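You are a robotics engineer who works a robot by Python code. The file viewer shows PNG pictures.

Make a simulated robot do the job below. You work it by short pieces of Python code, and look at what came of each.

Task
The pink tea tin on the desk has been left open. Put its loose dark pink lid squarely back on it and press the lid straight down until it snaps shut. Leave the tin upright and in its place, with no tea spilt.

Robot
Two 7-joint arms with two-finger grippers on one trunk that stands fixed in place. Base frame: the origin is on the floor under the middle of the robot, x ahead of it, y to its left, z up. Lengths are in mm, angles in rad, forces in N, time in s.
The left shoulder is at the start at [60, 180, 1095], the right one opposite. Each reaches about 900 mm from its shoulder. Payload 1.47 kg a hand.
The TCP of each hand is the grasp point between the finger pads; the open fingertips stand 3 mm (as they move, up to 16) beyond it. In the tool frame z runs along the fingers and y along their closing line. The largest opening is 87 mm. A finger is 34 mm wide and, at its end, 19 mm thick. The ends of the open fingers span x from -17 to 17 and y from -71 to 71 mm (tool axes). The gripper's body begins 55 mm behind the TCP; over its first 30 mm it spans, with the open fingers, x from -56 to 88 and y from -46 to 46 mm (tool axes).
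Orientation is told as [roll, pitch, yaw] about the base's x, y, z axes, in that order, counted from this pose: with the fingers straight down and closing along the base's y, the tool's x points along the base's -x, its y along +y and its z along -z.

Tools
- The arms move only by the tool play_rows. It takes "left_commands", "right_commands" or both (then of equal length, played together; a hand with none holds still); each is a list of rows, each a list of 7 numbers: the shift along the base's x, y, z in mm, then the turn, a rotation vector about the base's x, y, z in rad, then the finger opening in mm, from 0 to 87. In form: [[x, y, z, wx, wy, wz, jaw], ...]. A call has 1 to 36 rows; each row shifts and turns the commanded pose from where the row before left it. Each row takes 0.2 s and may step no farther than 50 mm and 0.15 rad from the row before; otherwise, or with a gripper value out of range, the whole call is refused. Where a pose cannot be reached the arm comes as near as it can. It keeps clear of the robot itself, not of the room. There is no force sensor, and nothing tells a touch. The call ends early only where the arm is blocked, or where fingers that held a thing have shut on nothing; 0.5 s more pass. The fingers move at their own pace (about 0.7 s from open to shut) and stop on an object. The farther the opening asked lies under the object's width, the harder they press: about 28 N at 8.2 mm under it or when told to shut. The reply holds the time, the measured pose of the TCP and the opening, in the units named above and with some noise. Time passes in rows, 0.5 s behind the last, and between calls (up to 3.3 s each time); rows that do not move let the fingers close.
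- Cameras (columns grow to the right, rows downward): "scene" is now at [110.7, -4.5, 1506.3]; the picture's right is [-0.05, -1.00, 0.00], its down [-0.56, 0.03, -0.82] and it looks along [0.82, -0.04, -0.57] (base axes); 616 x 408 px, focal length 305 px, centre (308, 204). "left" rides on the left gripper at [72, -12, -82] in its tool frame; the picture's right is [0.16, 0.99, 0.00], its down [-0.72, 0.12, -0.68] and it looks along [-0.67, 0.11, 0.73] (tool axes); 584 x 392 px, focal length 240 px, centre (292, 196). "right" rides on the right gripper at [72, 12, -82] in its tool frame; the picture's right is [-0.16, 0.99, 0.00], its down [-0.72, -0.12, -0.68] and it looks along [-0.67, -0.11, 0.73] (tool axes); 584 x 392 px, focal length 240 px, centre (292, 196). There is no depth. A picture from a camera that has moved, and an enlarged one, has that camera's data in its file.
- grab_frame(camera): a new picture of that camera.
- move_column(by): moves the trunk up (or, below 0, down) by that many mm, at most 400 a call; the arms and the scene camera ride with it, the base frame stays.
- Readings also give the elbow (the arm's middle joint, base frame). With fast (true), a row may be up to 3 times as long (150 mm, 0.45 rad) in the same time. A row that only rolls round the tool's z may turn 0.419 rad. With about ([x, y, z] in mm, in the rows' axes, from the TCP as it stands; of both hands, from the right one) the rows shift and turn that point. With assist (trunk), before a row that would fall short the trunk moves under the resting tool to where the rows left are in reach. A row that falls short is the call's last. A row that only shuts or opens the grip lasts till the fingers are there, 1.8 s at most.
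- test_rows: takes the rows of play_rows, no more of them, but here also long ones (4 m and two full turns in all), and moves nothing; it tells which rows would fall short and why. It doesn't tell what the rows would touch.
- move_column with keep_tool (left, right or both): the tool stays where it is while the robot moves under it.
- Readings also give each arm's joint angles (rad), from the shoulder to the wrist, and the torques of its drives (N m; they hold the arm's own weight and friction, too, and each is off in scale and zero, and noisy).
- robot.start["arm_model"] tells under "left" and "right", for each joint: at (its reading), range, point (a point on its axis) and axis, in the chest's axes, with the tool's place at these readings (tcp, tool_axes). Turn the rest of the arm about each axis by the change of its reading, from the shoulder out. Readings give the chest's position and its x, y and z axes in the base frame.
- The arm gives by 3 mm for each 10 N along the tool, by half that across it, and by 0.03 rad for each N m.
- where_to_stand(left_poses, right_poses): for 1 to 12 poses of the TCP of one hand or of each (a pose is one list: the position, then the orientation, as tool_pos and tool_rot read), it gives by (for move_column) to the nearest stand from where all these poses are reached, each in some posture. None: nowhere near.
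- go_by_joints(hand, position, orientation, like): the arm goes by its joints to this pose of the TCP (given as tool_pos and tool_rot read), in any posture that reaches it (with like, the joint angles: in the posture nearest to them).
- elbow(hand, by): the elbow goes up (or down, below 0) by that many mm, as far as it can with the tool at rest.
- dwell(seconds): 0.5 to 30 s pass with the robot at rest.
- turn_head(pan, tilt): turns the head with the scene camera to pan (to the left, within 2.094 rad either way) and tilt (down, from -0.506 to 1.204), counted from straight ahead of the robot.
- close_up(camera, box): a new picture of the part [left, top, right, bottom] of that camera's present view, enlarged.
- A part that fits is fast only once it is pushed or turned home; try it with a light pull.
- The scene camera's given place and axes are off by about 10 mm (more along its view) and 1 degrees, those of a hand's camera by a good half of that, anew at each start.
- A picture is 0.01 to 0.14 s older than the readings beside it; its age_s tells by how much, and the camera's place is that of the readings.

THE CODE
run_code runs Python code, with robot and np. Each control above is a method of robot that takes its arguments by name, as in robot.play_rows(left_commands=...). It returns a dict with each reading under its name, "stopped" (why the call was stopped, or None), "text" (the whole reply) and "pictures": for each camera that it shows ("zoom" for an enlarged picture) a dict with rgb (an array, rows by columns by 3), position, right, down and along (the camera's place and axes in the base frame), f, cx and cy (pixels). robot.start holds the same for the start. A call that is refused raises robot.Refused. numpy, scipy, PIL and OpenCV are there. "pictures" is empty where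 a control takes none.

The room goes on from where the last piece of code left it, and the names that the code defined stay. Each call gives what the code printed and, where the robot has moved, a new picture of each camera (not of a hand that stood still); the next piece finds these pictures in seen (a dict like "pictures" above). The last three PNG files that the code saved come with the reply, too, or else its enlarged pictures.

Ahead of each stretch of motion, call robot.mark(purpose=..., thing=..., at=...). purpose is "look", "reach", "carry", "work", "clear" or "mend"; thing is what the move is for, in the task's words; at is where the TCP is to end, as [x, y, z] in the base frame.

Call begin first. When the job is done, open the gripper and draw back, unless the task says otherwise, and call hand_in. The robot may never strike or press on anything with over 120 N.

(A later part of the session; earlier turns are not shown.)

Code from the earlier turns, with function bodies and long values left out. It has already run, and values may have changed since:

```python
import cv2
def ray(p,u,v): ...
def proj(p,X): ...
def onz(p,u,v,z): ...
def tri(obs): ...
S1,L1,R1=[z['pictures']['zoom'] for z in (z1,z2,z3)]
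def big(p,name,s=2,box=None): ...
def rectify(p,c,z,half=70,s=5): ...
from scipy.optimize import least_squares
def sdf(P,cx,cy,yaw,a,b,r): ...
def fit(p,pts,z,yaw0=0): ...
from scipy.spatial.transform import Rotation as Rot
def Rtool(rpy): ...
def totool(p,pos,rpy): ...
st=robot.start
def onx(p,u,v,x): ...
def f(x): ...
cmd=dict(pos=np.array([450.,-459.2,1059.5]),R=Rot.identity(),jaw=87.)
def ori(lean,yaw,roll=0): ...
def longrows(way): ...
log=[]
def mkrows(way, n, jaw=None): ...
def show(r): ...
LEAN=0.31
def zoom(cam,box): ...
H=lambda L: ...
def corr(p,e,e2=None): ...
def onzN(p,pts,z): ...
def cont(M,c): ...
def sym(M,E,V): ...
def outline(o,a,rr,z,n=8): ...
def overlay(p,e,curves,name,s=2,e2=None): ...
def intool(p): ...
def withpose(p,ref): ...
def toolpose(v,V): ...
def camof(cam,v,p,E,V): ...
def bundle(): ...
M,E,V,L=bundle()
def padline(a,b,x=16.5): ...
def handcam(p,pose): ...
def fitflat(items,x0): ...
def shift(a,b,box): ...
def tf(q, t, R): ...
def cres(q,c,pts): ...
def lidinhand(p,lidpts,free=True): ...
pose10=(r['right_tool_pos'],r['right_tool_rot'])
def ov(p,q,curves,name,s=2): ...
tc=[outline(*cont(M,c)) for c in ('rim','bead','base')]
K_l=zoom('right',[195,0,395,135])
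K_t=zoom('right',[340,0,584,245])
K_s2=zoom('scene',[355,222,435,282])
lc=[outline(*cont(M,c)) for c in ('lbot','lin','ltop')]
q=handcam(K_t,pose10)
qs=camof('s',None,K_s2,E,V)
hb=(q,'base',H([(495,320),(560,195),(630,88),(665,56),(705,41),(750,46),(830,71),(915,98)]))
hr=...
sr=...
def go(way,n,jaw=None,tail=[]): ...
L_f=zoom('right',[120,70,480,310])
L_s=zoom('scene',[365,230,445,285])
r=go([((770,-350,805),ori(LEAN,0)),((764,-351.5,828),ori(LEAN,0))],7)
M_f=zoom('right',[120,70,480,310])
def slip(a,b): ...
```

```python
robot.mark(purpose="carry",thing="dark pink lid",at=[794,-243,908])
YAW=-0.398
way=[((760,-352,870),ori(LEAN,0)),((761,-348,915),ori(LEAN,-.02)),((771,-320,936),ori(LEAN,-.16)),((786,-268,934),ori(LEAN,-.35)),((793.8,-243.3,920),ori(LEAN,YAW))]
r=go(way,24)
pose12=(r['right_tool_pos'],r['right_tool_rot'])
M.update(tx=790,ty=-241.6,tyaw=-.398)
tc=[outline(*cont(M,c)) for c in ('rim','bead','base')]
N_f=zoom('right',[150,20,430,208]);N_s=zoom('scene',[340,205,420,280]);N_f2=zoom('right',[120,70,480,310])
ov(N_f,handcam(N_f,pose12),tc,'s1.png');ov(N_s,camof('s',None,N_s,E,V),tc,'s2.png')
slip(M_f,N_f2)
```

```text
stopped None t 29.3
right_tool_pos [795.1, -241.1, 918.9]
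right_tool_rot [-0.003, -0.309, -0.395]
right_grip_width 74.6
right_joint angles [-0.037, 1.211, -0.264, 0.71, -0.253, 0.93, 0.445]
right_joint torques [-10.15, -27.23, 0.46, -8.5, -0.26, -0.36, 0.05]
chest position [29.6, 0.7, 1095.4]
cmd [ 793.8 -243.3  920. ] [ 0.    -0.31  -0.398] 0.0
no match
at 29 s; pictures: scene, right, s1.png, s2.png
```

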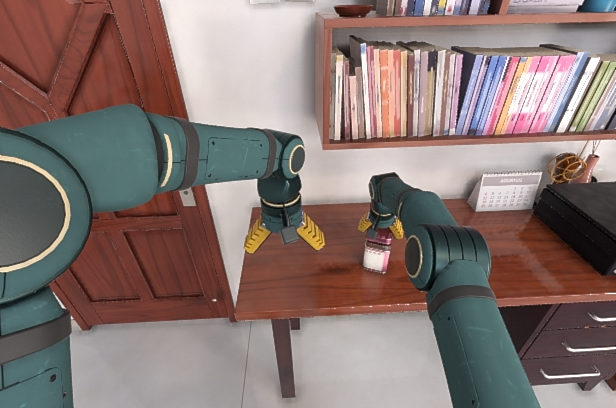

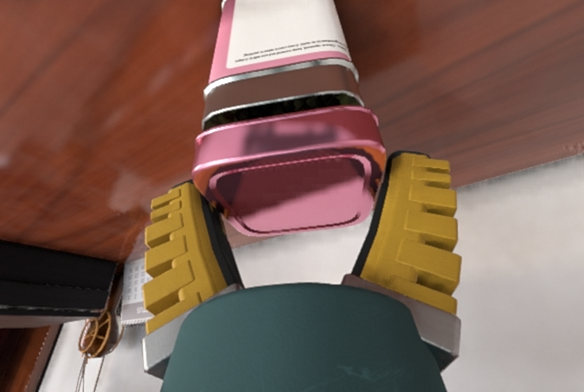

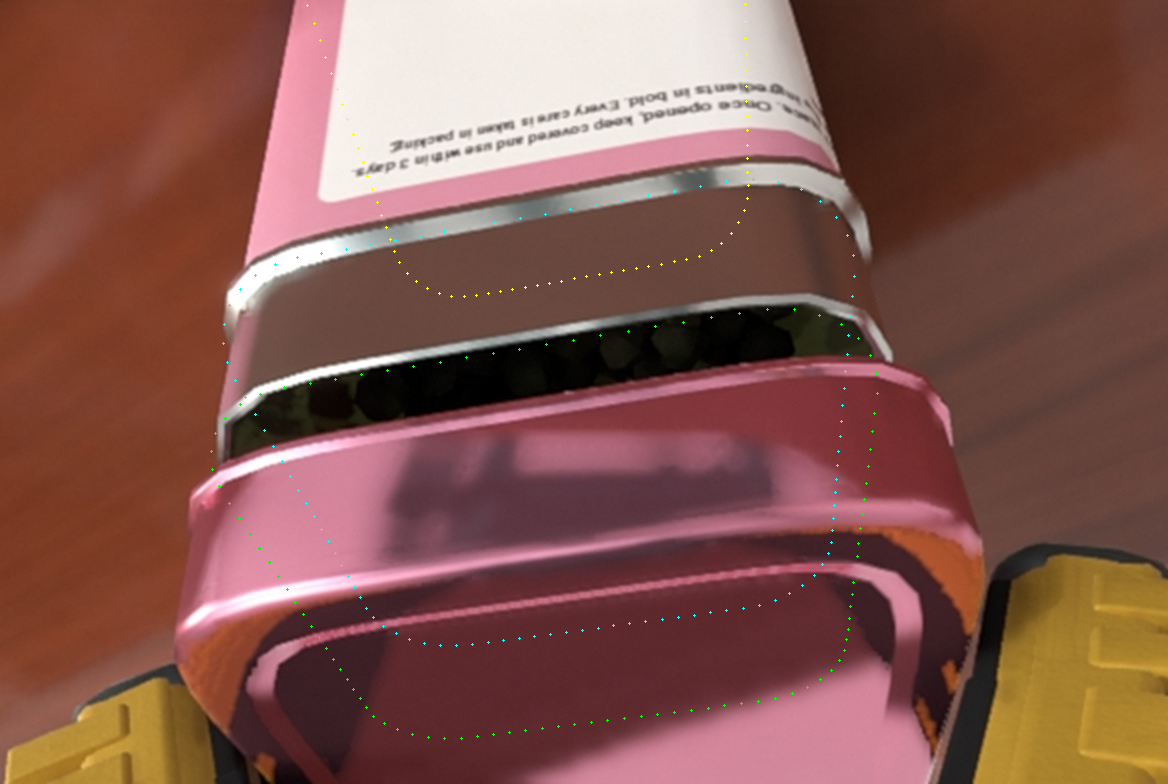

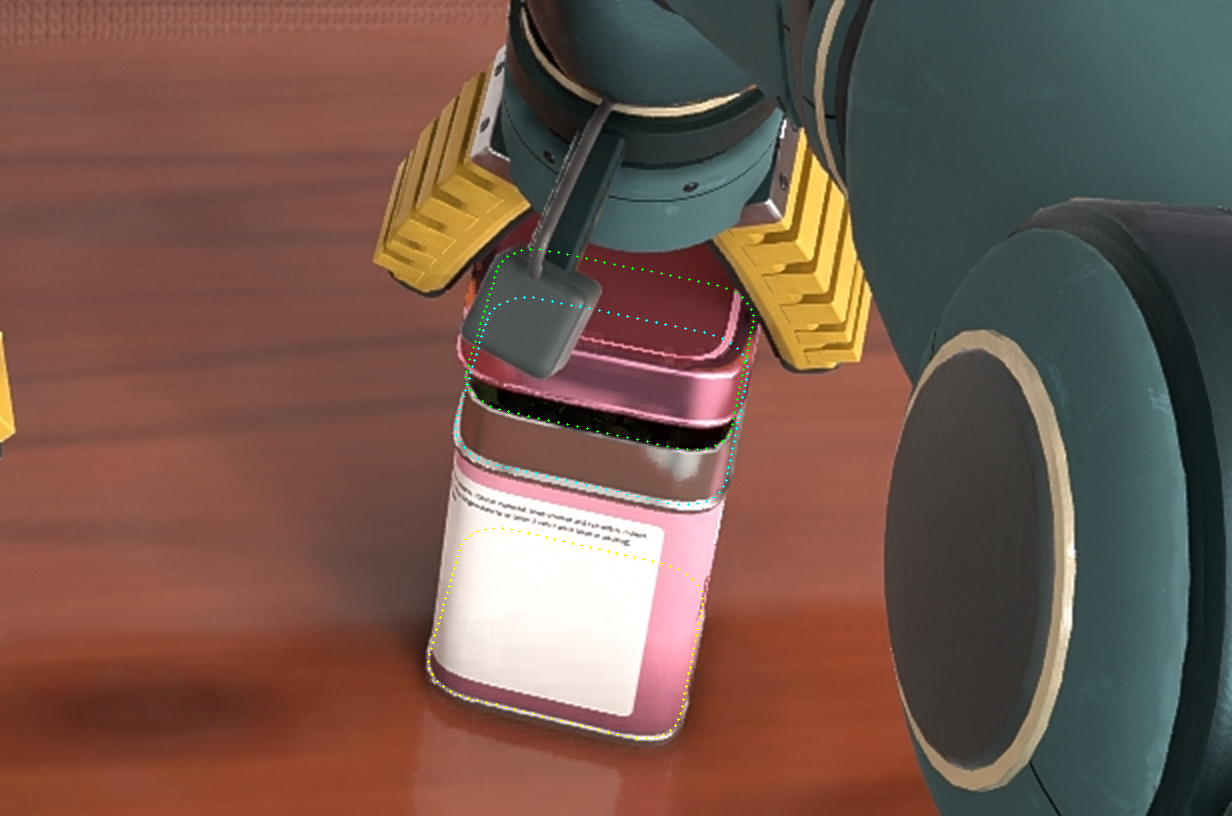

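```python
N_a=zoom('right',[180,50,300,160]);N_b=zoom('right',[290,45,410,155]);N_s2=zoom('scene',[355,218,415,258]);N_L=zoom('left',[40,150,140,250])
big(N_a,'t1.png');big(N_b,'t2.png');big(N_s2,'t3.png')
```

```text
at 29 s; pictures: t1.png, t2.png, t3.png
```

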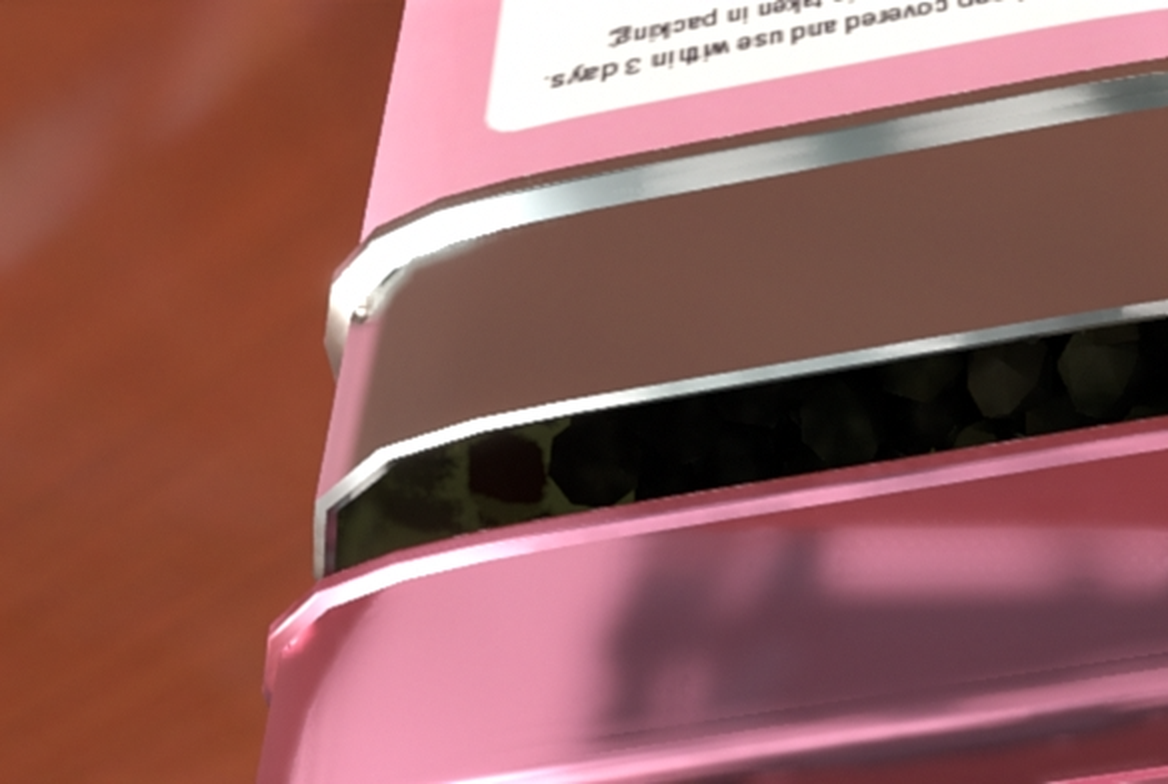

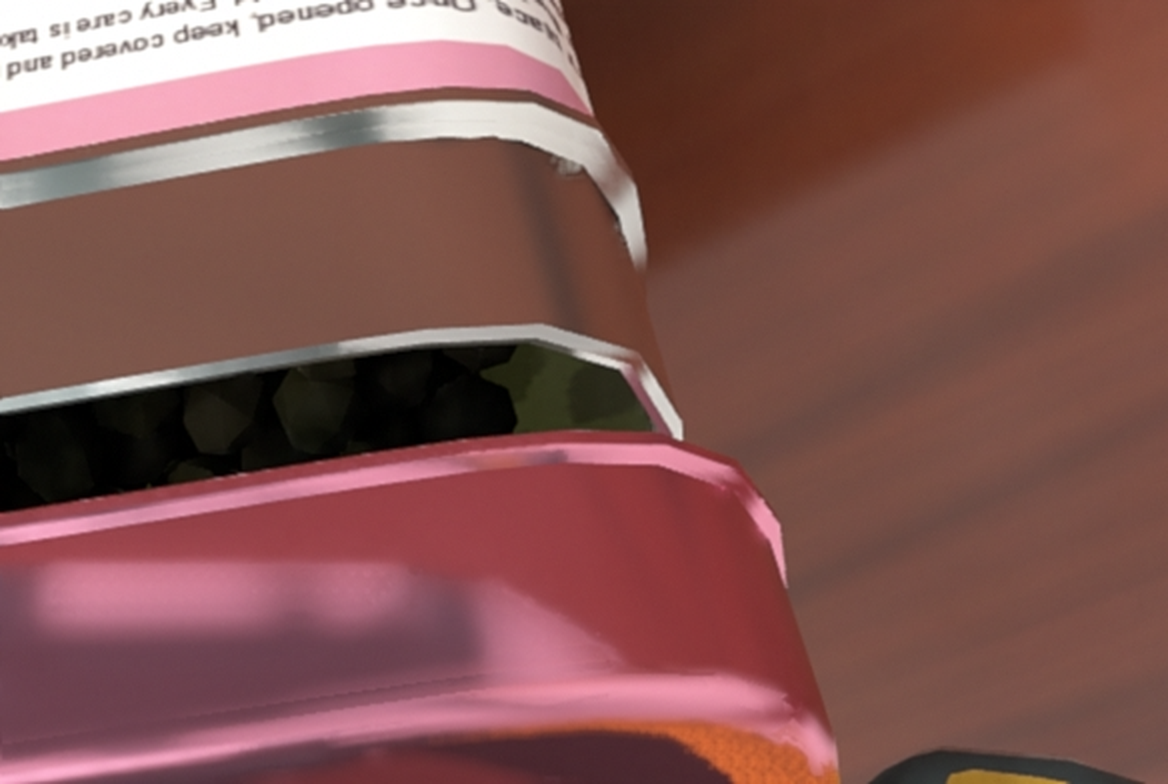

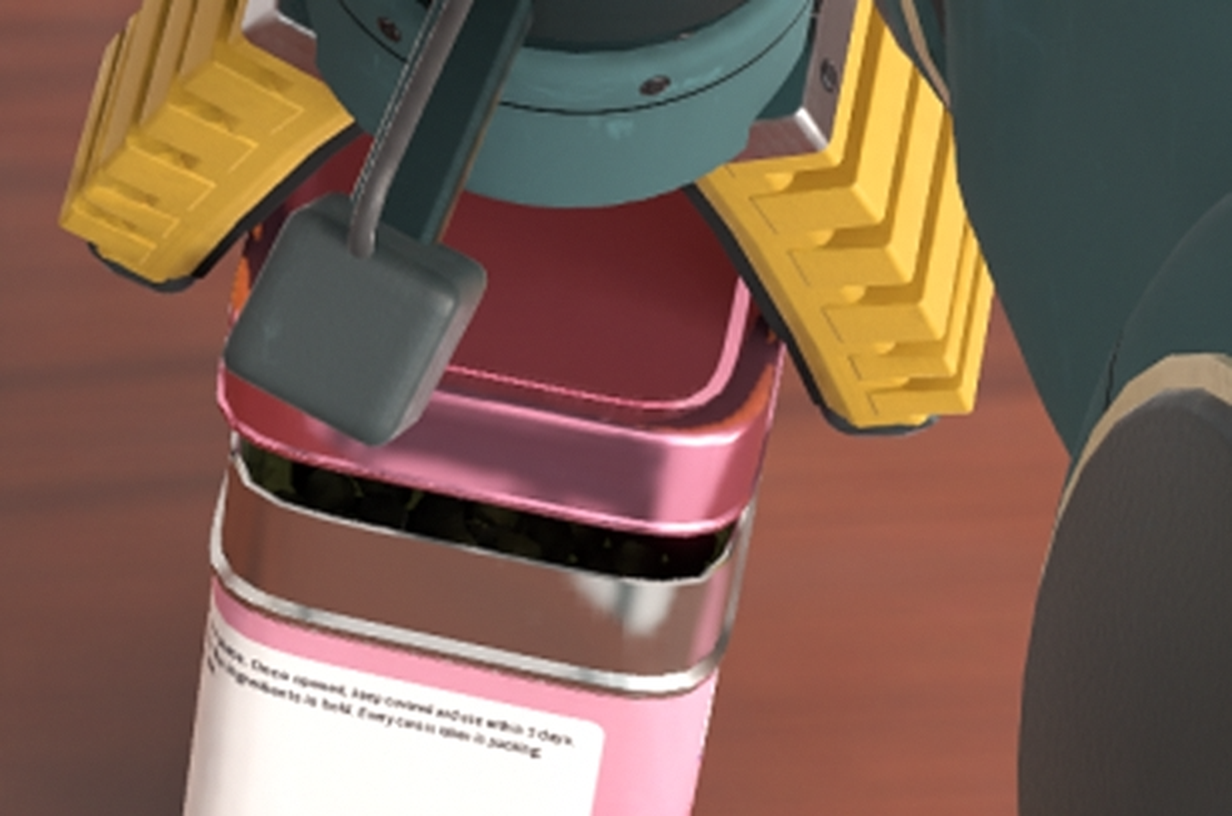

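```python
ov(N_L,camof('l',None,N_L,E,V),tc,'u1.png');big(N_f2,'u2.png')
```

```text
at 29 s; pictures: u1.png, u2.png
```

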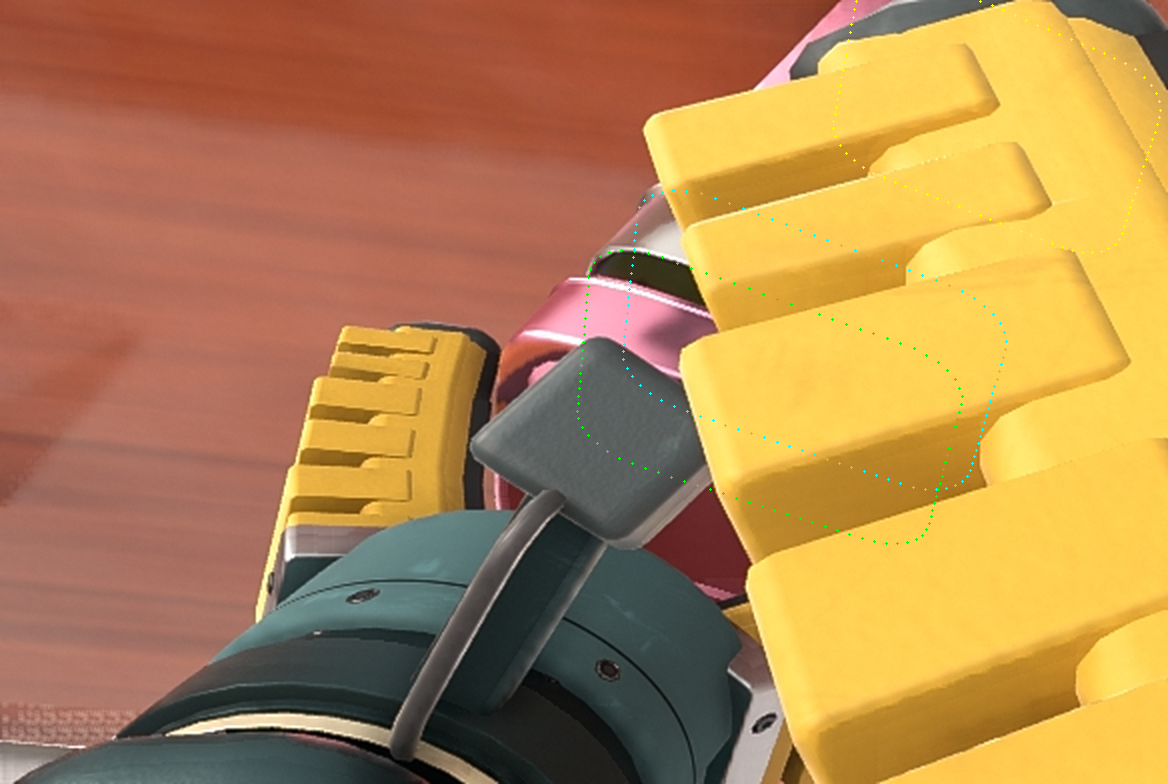

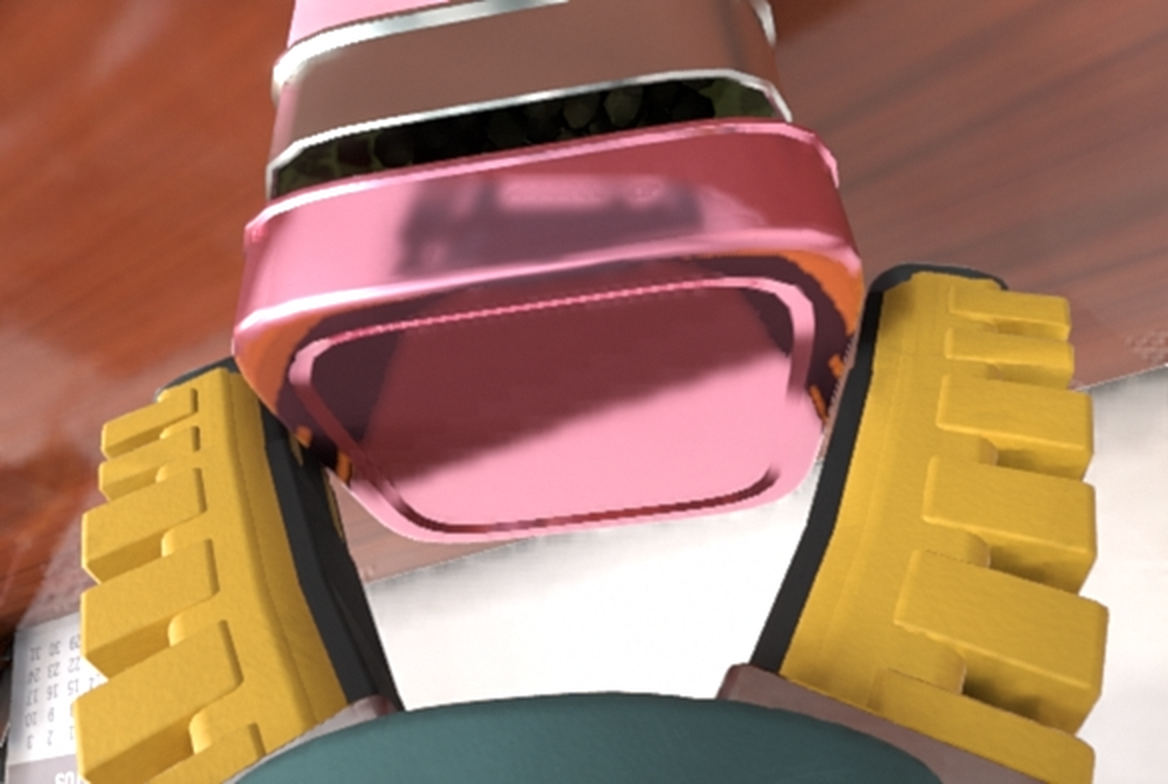

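```python
M.update(a_lsil=39.15,h_lsil=0.4)
def relfit(items,pose,use='hsl',verbose=True):
    # items: (cam,picture,contour,pts). frame: base
    Rh=Rot.from_euler('xyz',pose[1])*Rot.from_euler('y',LEAN)
    def f(x,parts=False):
        tt=x[:3];Rt=Rot.from_euler('z',x[3]).as_matrix()
        tl=x[4:7];Rl_=(Rh*Rot.from_euler('xyz',x[7:10])).as_matrix()
        res=[]
        for cam,p,c,pts in items:
            if cam not in use: continue
            if cam=='h': q=handcam(p,pose)
            else:
                q=camof(cam,None,p,E,V);q['position']=q['position']+(x[10:13] if cam=='s' else x[13:16])
            res.append(cres(tf(q,*((tl,Rl_) if c[0]=='l' else (tt,Rt))),c,pts)/0.25)
        if parts: return res
        return np.r_[np.concatenate(res),(x[7:9]-[-.003,0.001])/.004,x[10:16]/1.5]
    r=least_squares(f,np.r_[790,-241.6,M['zd'],-.398,790,-241,pose[0][2]-10.5,0,0,0,np.zeros(6)]);x=r.x
    d=Rot.from_euler('z',-x[3]).apply(x[4:7]-x[:3]);d[2]-=M['h_rim']
    e=(Rot.from_euler('z',-x[3])*Rh*Rot.from_euler('xyz',x[7:10])).as_euler('xyz')
    print(use,'tin',x[:4],'lid',x[4:7],'lid-rim in tin axes',d,e,'rms',round(np.std(r.fun),2),x[10:16])
    return x,d,e
it=[('h',N_a,'rim',H([(321,560),(323,512),(350,483),(385,456),(480,426),(600,403),(750,375),(900,350),(1050,325),(1150,309)])),
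    ('h',N_b,'rim',H([(20,402),(150,380),(300,355),(430,336),(540,332),(590,346),(632,361),(673,420)])),
    ('h',N_a,'lsil',H([(263,690),(268,630),(322,581),(420,546),(560,514),(700,490),(850,465),(1000,441),(1150,417)])),
    ('h',N_b,'lsil',H([(20,508),(150,487),(300,464),(430,444),(540,431),(660,433),(735,458),(780,520),(786,570)])),
    ('h',N_f2,'lbot',H([(250,227),(272,209),(320,196),(420,177),(530,159),(640,141),(730,129),(785,131),(820,147),(832,165)])),
    ('h',N_f2,'ltop',H([(275,418),(325,466),(380,517),(410,537),(455,543),(560,537),(660,525),(735,514),(785,496),(808,474)])),
    ('h',N_f2,'lin',H([(311,377),(318,354),(350,341),(335,408),(358,441),(440,524),(480,526),(560,519),(660,507),(725,495),(755,485),(793,332),(790,307),(765,290),(791,360)])),
    ('s',N_s2,'rim',H([(235,445),(240,472),(275,501),(340,519),(430,540),(520,560),(600,575),(650,581),(700,577),(728,553)])),
    ('s',N_s2,'lsil',H([(217,400),(235,432),(275,455),(340,473),(430,493),(520,512),(600,528),(670,537),(720,530),(748,505)])),
    ('l',N_L,'rim',H([(590,270),(598,258),(620,251),(655,255),(685,264)])),
    ('l',N_L,'lsil',H([(572,277),(605,277),(640,284),(675,297),(705,309)]))]
for u in ('h','hs','hsl'): x,d,e=relfit(it,pose12,u)
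it2=it+[('h',N_a,'bead',H([(338,305),(380,255),(460,222),(600,190),(800,152),(1000,117),(1150,91)])),('h',N_b,'bead',H([(20,187),(200,156),(400,124),(520,120),(585,146),(626,200)])),('s',N_s2,'bead',H([(217,555),(250,594),(330,620),(450,648),(560,672),(640,686),(695,675),(722,645)]))]
for u in ('h','hsl'): x,d,e=relfit(it2,pose12,u)
```

```text
h tin [ 790.191 -240.24   784.455   -0.391] lid [ 791.295 -239.452  908.54 ] lid-rim in tin axes [ 0.72   1.15  11.992] [-0.003 -0.007  0.005] rms 1.3 [0. 0. 0. 0. 0. 0.]
hs tin [ 789.474 -239.728  785.806   -0.387] lid [ 791.396 -239.536  908.417] lid-rim in tin axes [ 1.708  0.903 10.52 ] [-0.003 -0.009 -0.002] rms 1.34 [-0.332  1.934  1.463  0.     0.     0.   ]
hsl tin [ 789.384 -239.638  785.998   -0.384] lid [ 791.392 -239.552  908.41 ] lid-rim in tin axes [ 1.829  0.833 10.32 ] [-0.002 -0.009 -0.005] rms 1.31 [-0.268  1.919  1.441  0.362  0.833 -0.001]
h tin [ 790.245 -240.282  784.542   -0.393] lid [ 791.295 -239.452  908.54 ] lid-rim in tin axes [ 0.651  1.169 11.905] [-0.003 -0.007  0.006] rms 1.3 [0. 0. 0. 0. 0. 0.]
hsl tin [ 789.662 -239.898  785.725   -0.389] lid [ 791.419 -239.569  908.377] lid-rim in tin axes [ 1.502  0.971 10.56 ] [-0.002 -0.01  -0.001] rms 1.3 [-0.977  2.163  2.018  0.37   0.898 -0.037]
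at 29 s; pictures: none, as the robot has not moved
```

```python
Rz=Rot.from_euler('z',-.395)
robot.mark(purpose="carry",thing="dark pink lid",at=[793,-243,908])
r=go([(cmd['pos']+Rz.apply([-1.1,-1.0,-8.5]),cmd['R'])],4)
pose13=(r['right_tool_pos'],r['right_tool_rot'])
O_a=zoom('right',[180,50,300,160]);O_b=zoom('right',[290,45,410,155]);O_s2=zoom('scene',[355,218,415,258]);O_L=zoom('left',[40,150,140,250]);O_f2=zoom('right',[120,70,480,310])
big(O_a,'v1.png');big(O_b,'v2.png');big(O_s2,'v3.png');slip(N_f2,O_f2)
```

```text
stopped None t 30.4
right_tool_pos [792.5, -244.4, 911.2]
right_tool_rot [-0.003, -0.309, -0.395]
right_grip_width 74.6
right_joint angles [-0.033, 1.211, -0.265, 0.731, -0.253, 0.908, 0.447]
right_joint torques [-9.51, -27.37, 0.05, -8.6, -0.14, -0.42, 0.01]
chest position [29.6, 0.7, 1095.4]
cmd [ 792.4 -243.8  911.5] [ 0.    -0.31  -0.398] 0.0
(array([ 0.639, -0.157], dtype=float32), 0.995) (array([ 0.087, -0.056], dtype=float32), 0.97)
at 30 s; pictures: scene, right, v1.png, v2.png, v3.png
```

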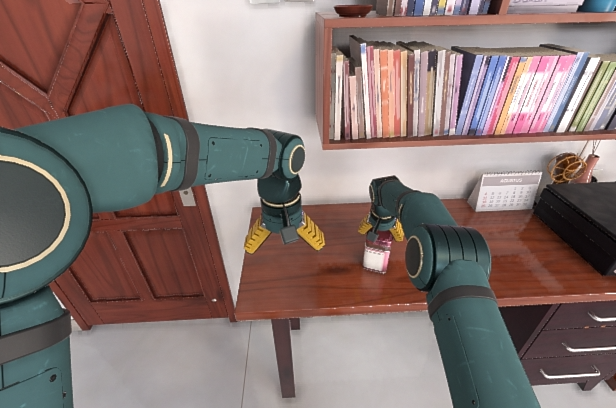

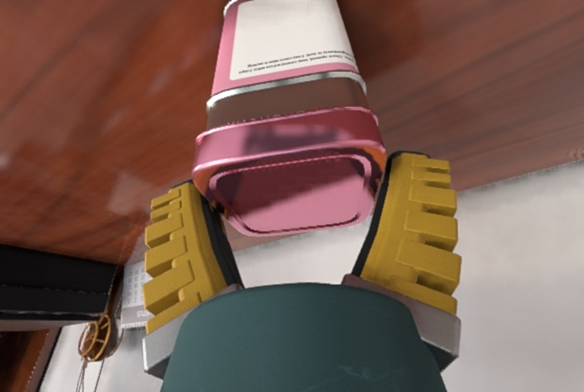

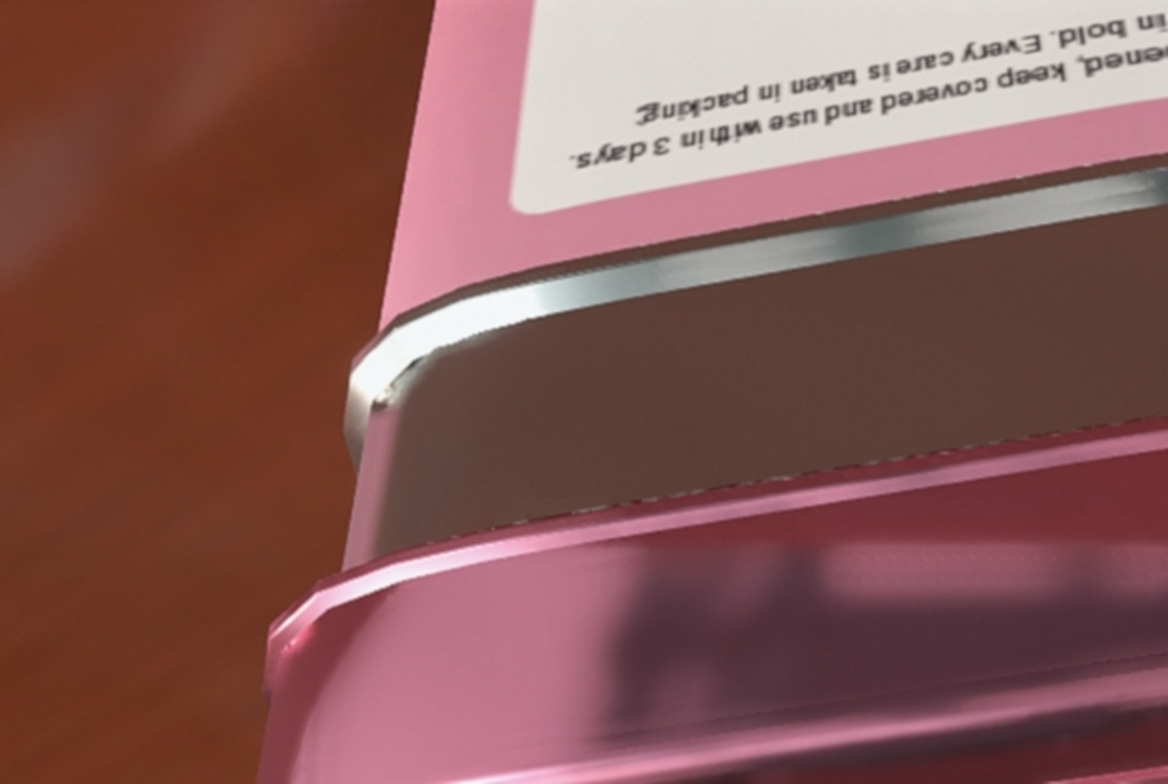

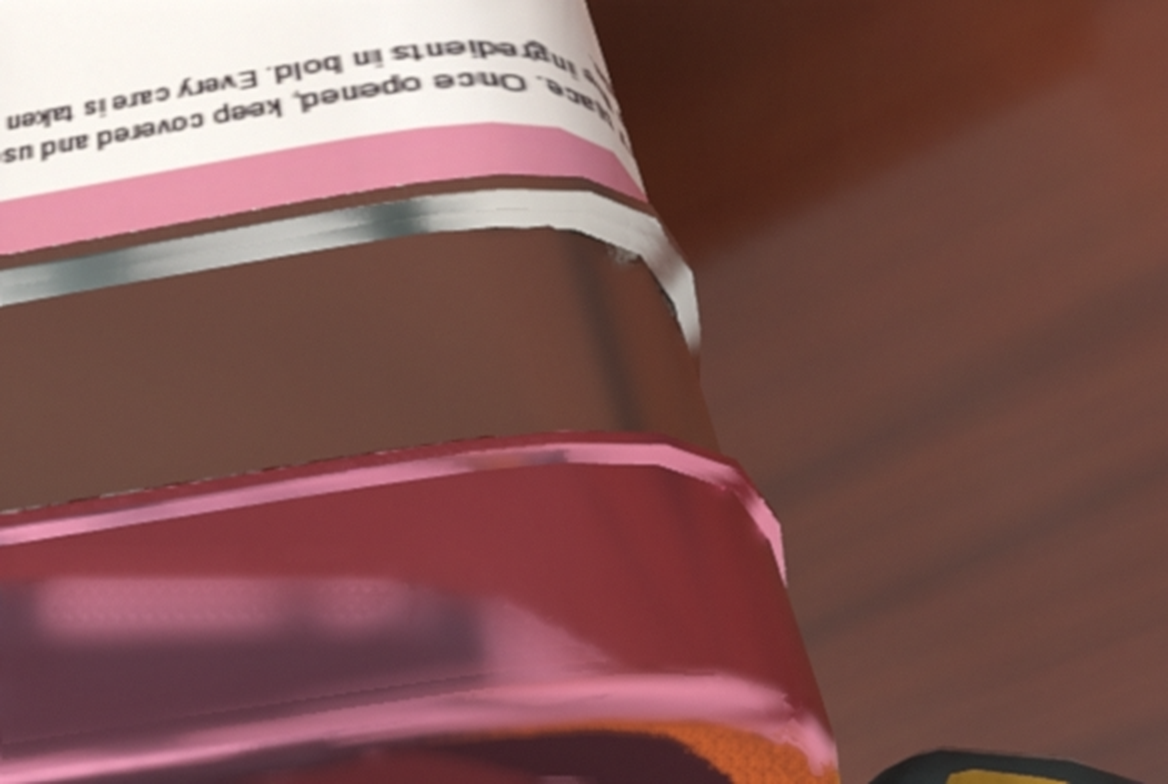

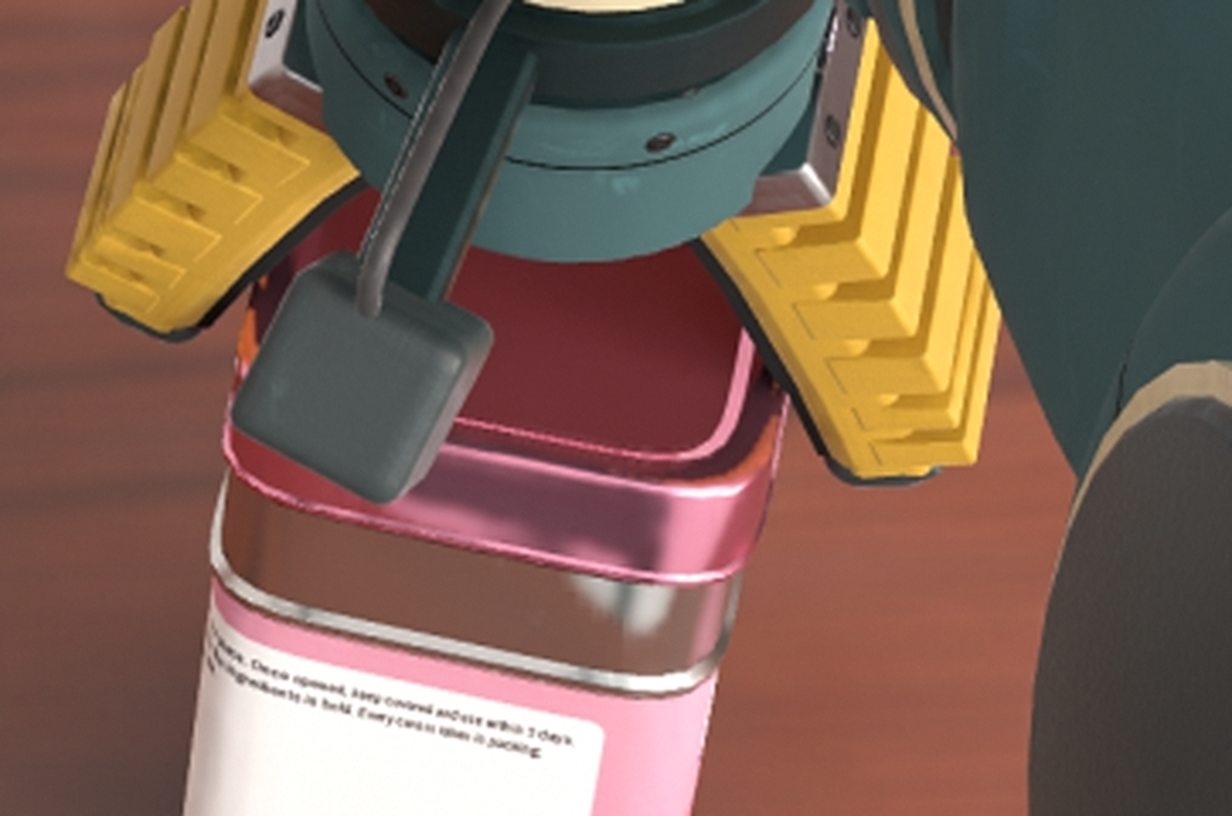

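```python
lidit=[i for i in it if i[0]=='h' and i[2][0]=='l']
beadN=[i for i in it2 if i[2]=='bead']
print('ref, bead only');relfit(lidit+beadN,pose12,'h');relfit(lidit+beadN+[it[8]],pose12,'hs')
it3=lidit+[('h',O_a,'bead',H([(357,395),(400,341),(480,311),(620,279),(800,245),(1000,210),(1150,186)])),('h',O_b,'bead',H([(20,283),(200,252),(440,212),(570,208),(638,232),(680,287)])),
 ('s',O_s2,'bead',H([(217,555),(250,594),(330,620),(450,648),(560,672),(640,686),(695,675),(722,645)])),
 ('s',O_s2,'lsil',H([(223,450),(241,482),(281,505),(346,523),(436,543),(526,562),(606,578),(676,587),(726,580),(753,555)]))]
for u in ('h','hs'): x,d,e=relfit(it3,pose13,u)
# hand's own shift from the printed label (same plane, two views)
def gray(p): return cv2.cvtColor(np.asarray(p['rgb']).astype(np.uint8),cv2.COLOR_RGB2GRAY)
print(shift(dict(rgb=np.roll(N_s2['rgb'],(25,3),(0,1))),O_s2,(220,120,470,250)))
```

```text
ref, bead only
h tin [ 789.347 -239.878  786.584   -0.392] lid [ 791.295 -239.452  908.54 ] lid-rim in tin axes [1.638 1.137 9.864] [-0.003 -0.007  0.005] rms 1.31 [0. 0. 0. 0. 0. 0.]
hs tin [ 789.316 -239.872  786.64    -0.394] lid [ 791.318 -239.476  908.515] lid-rim in tin axes [1.697 1.135 9.783] [-0.003 -0.007  0.005] rms 1.25 [0.072 1.855 1.374 0.    0.    0.   ]
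h tin [ 788.355 -241.87   786.41    -0.391] lid [ 788.695 -242.752  900.84 ] lid-rim in tin axes [ 0.651 -0.686  2.337] [-0.003 -0.007  0.005] rms 1.32 [0. 0. 0. 0. 0. 0.]
hs tin [ 787.744 -241.612  787.528   -0.392] lid [ 788.74  -242.785  900.789] lid-rim in tin axes [ 1.369 -0.703  1.168] [-0.003 -0.008  0.004] rms 1.26 [-0.719 -0.177  1.575  0.     0.     0.   ]
(array([-0.797,  0.924], dtype=float32), 0.994)
at 30 s; pictures: none, as the robot has not moved
```

```python
robot.mark(purpose="carry",thing="dark pink lid",at=[792.7,-243,901.5])
p0=cmd['pos'].copy()
r=go([(p0+Rz.apply([-0.1,0.8,-2]),cmd['R']),(p0+Rz.apply([-0.1,0.8,-10]),cmd['R'])],5)
pose14=(r['right_tool_pos'],r['right_tool_rot'])
P_f=zoom('right',[150,20,430,208]);P_s2=zoom('scene',[355,218,415,258]);P_f2=zoom('right',[120,70,480,310])
big(P_f,'w1.png');big(P_s2,'w3.png');slip(O_f2,P_f2);print(shift(O_s2,P_s2,(80,350,370,400)))
```

```text
stopped None t 31.7
right_tool_pos [793.4, -242.5, 899.7]
right_tool_rot [-0.003, -0.309, -0.395]
right_grip_width 74.6
right_joint angles [-0.03, 1.225, -0.267, 0.731, -0.253, 0.894, 0.45]
right_joint torques [-9.28, -26.43, 0.59, -9.25, -0.21, -0.34, -0.02]
chest position [29.5, 0.7, 1095.4]
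cmd [ 792.615 -243.023  901.5  ] [ 0.    -0.31  -0.398] 0.0
(array([ 0.728, -0.07 ], dtype=float32), 0.984) (array([0.246, 0.011], dtype=float32), 0.917)
(array([ 0.012, -0.085], dtype=float32), 0.999)
at 32 s; pictures: scene, right, w1.png, w3.png
```

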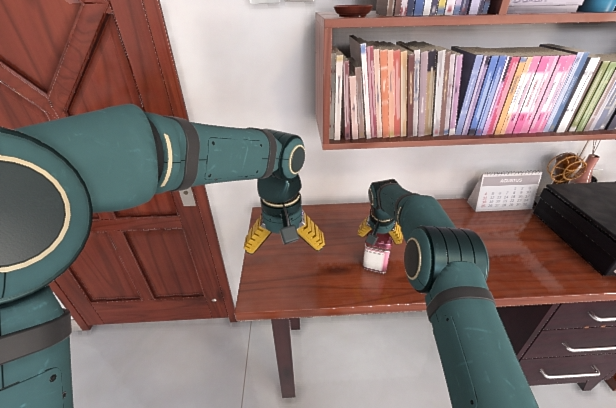

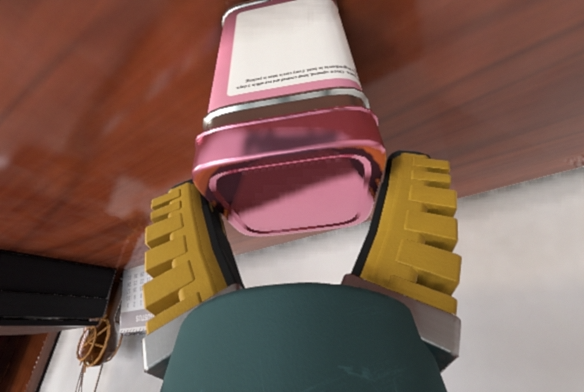

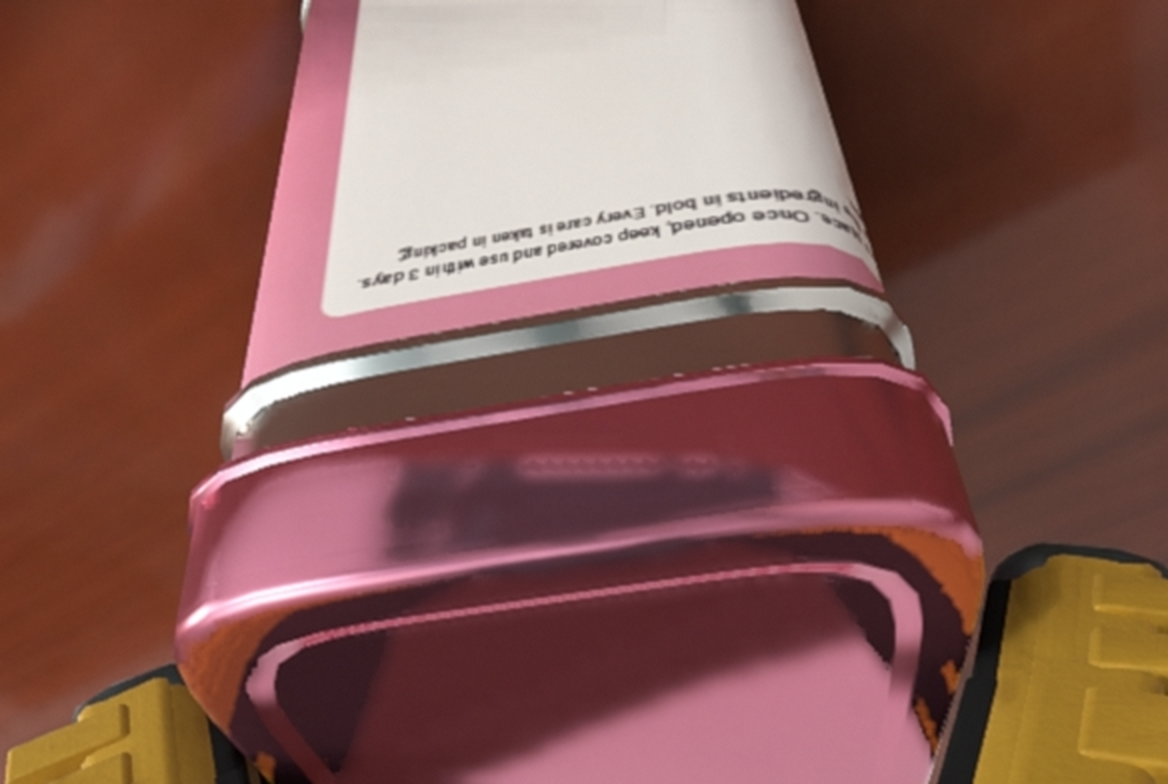

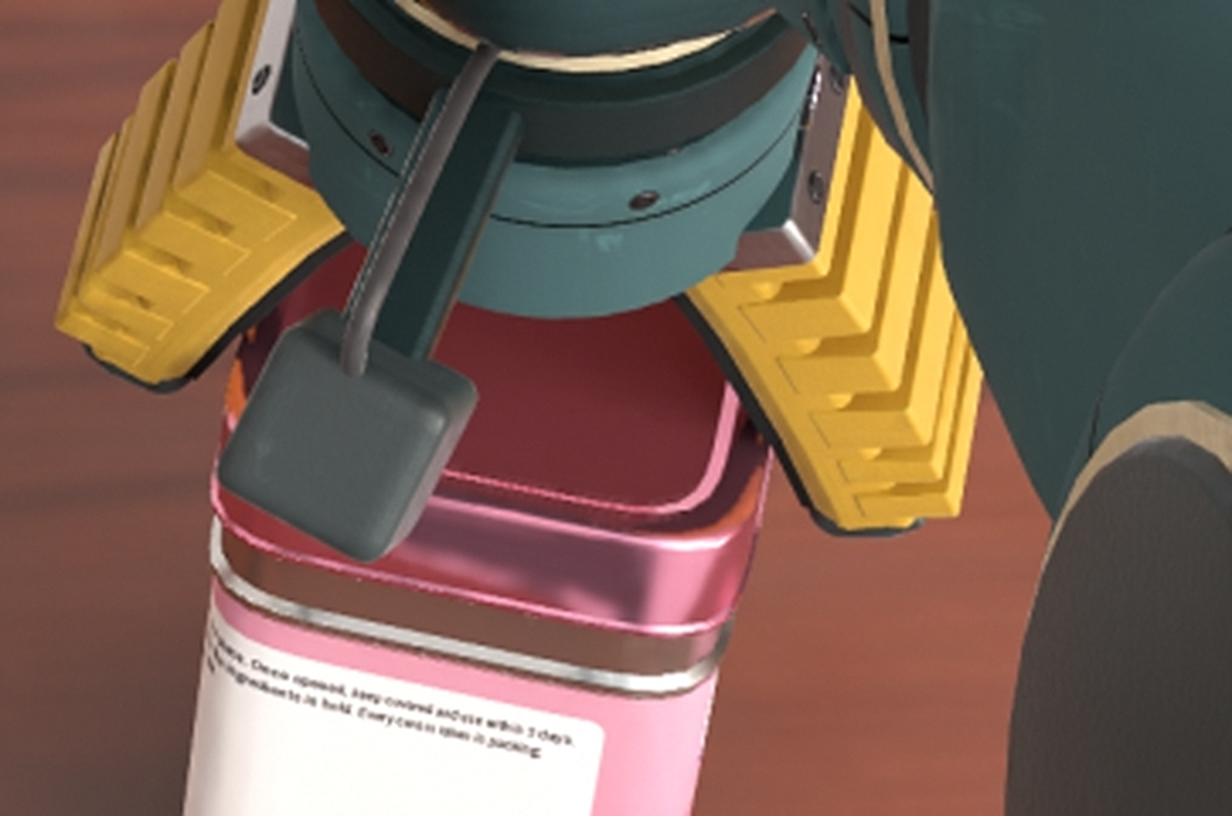

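```python
robot.mark(purpose="work",thing="dark pink lid",at=[793,-243,890])
r=go([(cmd['pos']+[0,0,-11],cmd['R'])],6)
def force(r):
    t=r['right_joint torques'];print('F est',round((t[1]+27.1)/0.72,1),round((t[3]+8.8)/0.39,1))
force(r)
pose15=(r['right_tool_pos'],r['right_tool_rot'])
Q_f=zoom('right',[150,20,430,208]);Q_s2=zoom('scene',[355,218,415,258]);Q_f2=zoom('right',[120,70,480,310])
big(Q_f,'x1.png');big(Q_s2,'x3.png');slip(P_f2,Q_f2);print(shift(O_s2,Q_s2,(80,360,370,400)))
```

```text
stopped None t 32.9
right_tool_pos [794.4, -242.8, 895.3]
right_tool_rot [0.0, -0.311, -0.396]
right_grip_width 76.4
right_joint angles [-0.024, 1.237, -0.265, 0.724, -0.253, 0.885, 0.45]
right_joint torques [-7.89, -21.39, 0.81, -6.35, 0.0, -0.1, 0.03]
chest position [30.7, 0.3, 1094.4]
cmd [ 792.615 -243.023  890.5  ] [ 0.    -0.31  -0.398] 0.0
F est 7.9 6.3
(array([-0.206,  1.051], dtype=float32), 0.967) (array([0.578, 1.227], dtype=float32), 0.947)
(array([-0.155,  0.355], dtype=float32), 0.972)
at 33 s; pictures: scene, right, x1.png, x3.png
```

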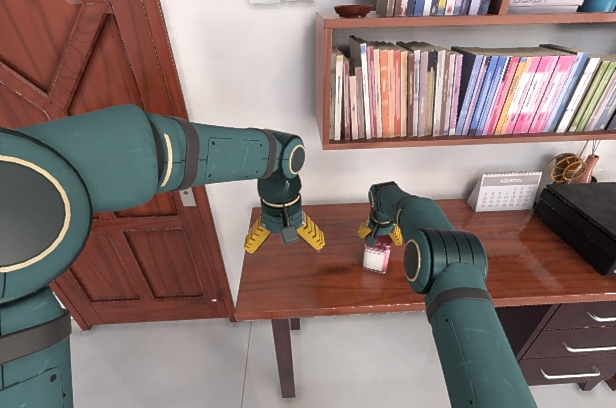

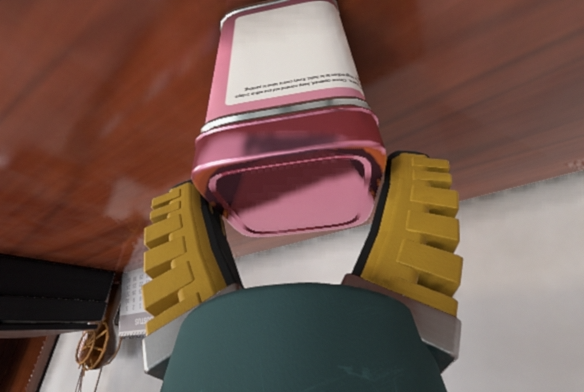

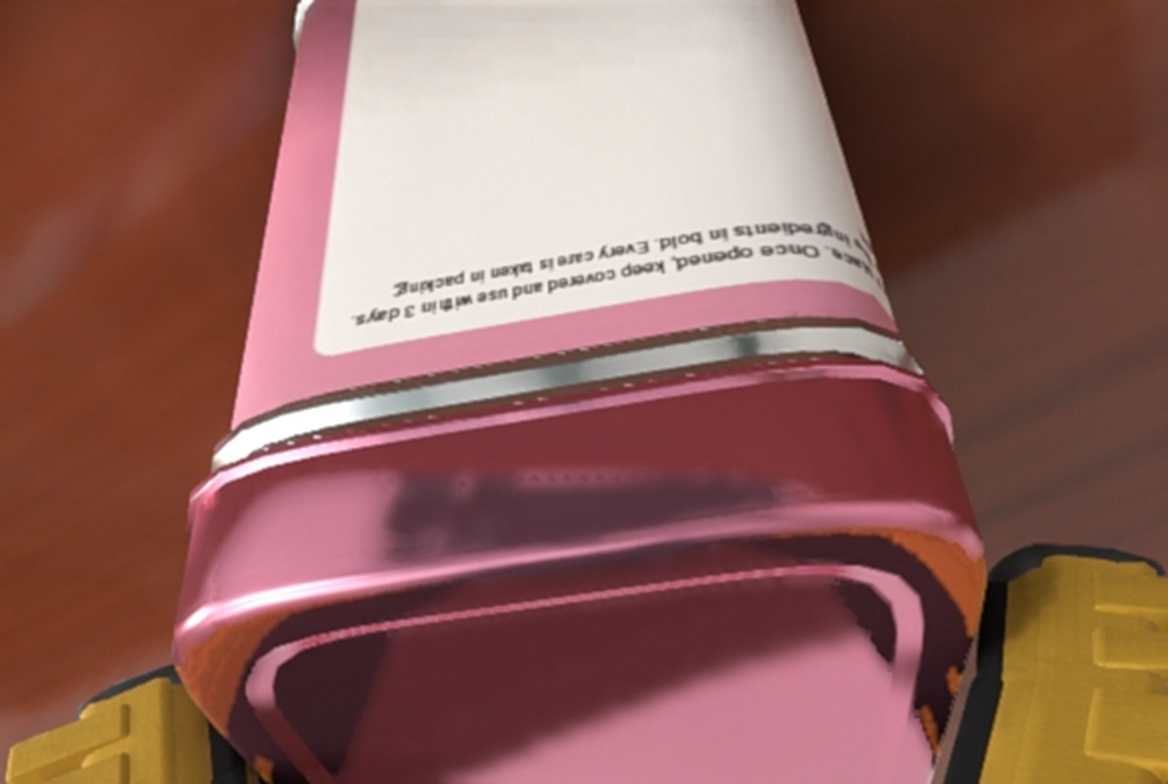

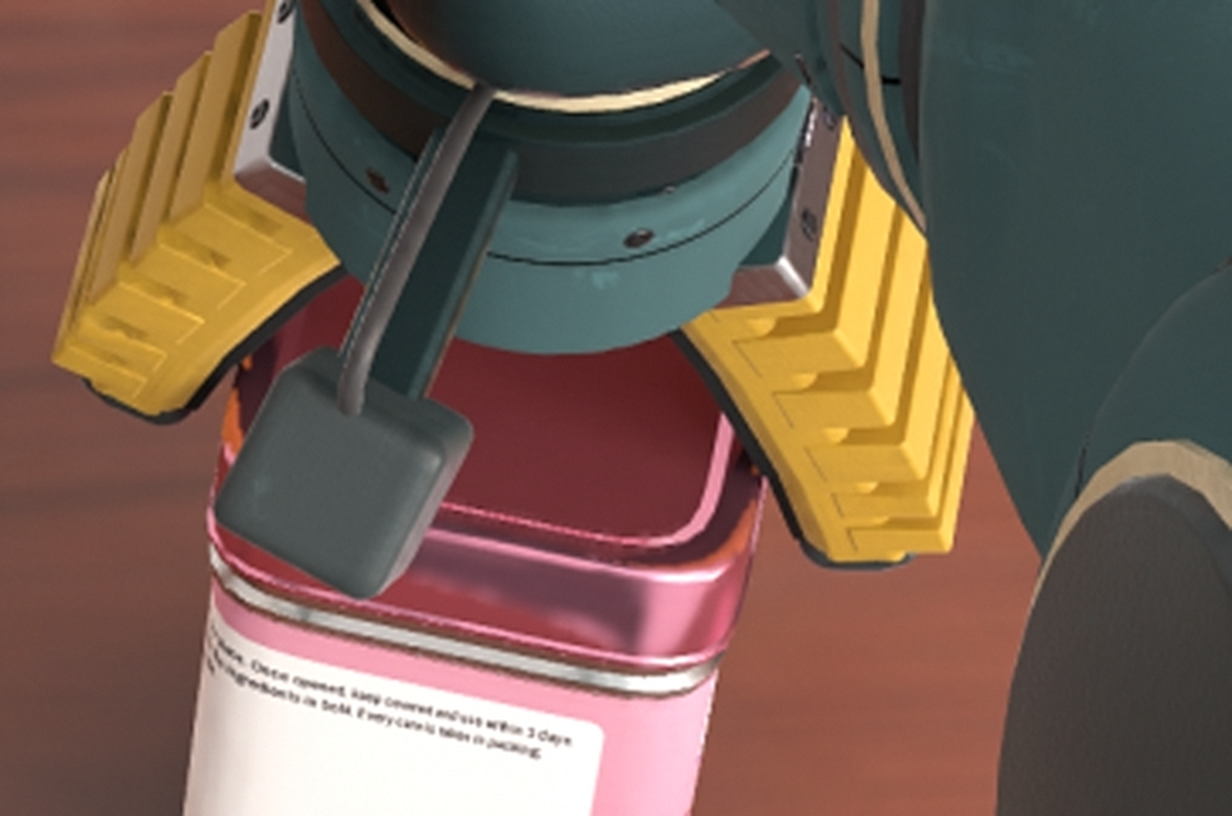

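```python
robot.mark(purpose="work",thing="dark pink lid",at=[793,-243,890])
r=go([(cmd['pos']+[0,0,-8],cmd['R'])],5);force(r)
pose16=(r['right_tool_pos'],r['right_tool_rot'])
R_f=zoom('right',[150,20,430,208]);R_s2=zoom('scene',[355,218,415,258]);R_f2=zoom('right',[120,70,480,310])
big(R_f,'y1.png');big(R_s2,'y3.png');slip(Q_f2,R_f2);print(shift(O_s2,R_s2,(80,360,370,400)))
```

```text
stopped None t 34.0
right_tool_pos [794.5, -242.5, 891.7]
right_tool_rot [0.001, -0.315, -0.396]
right_grip_width 79.1
right_joint angles [-0.023, 1.244, -0.265, 0.721, -0.253, 0.878, 0.45]
right_joint torques [-5.65, -13.82, 0.81, -2.44, 0.27, 0.63, 0.0]
chest position [30.2, 0.5, 1094.5]
cmd [ 792.615 -243.023  882.5  ] [ 0.    -0.31  -0.398] 0.0
F est 18.4 16.3
(array([-2.461,  3.831], dtype=float32), 0.97) (array([-0.066,  2.121], dtype=float32), 0.972)
(array([-0.41 ,  0.668], dtype=float32), 0.997)
at 34 s; pictures: scene, y1.png, y3.png
```

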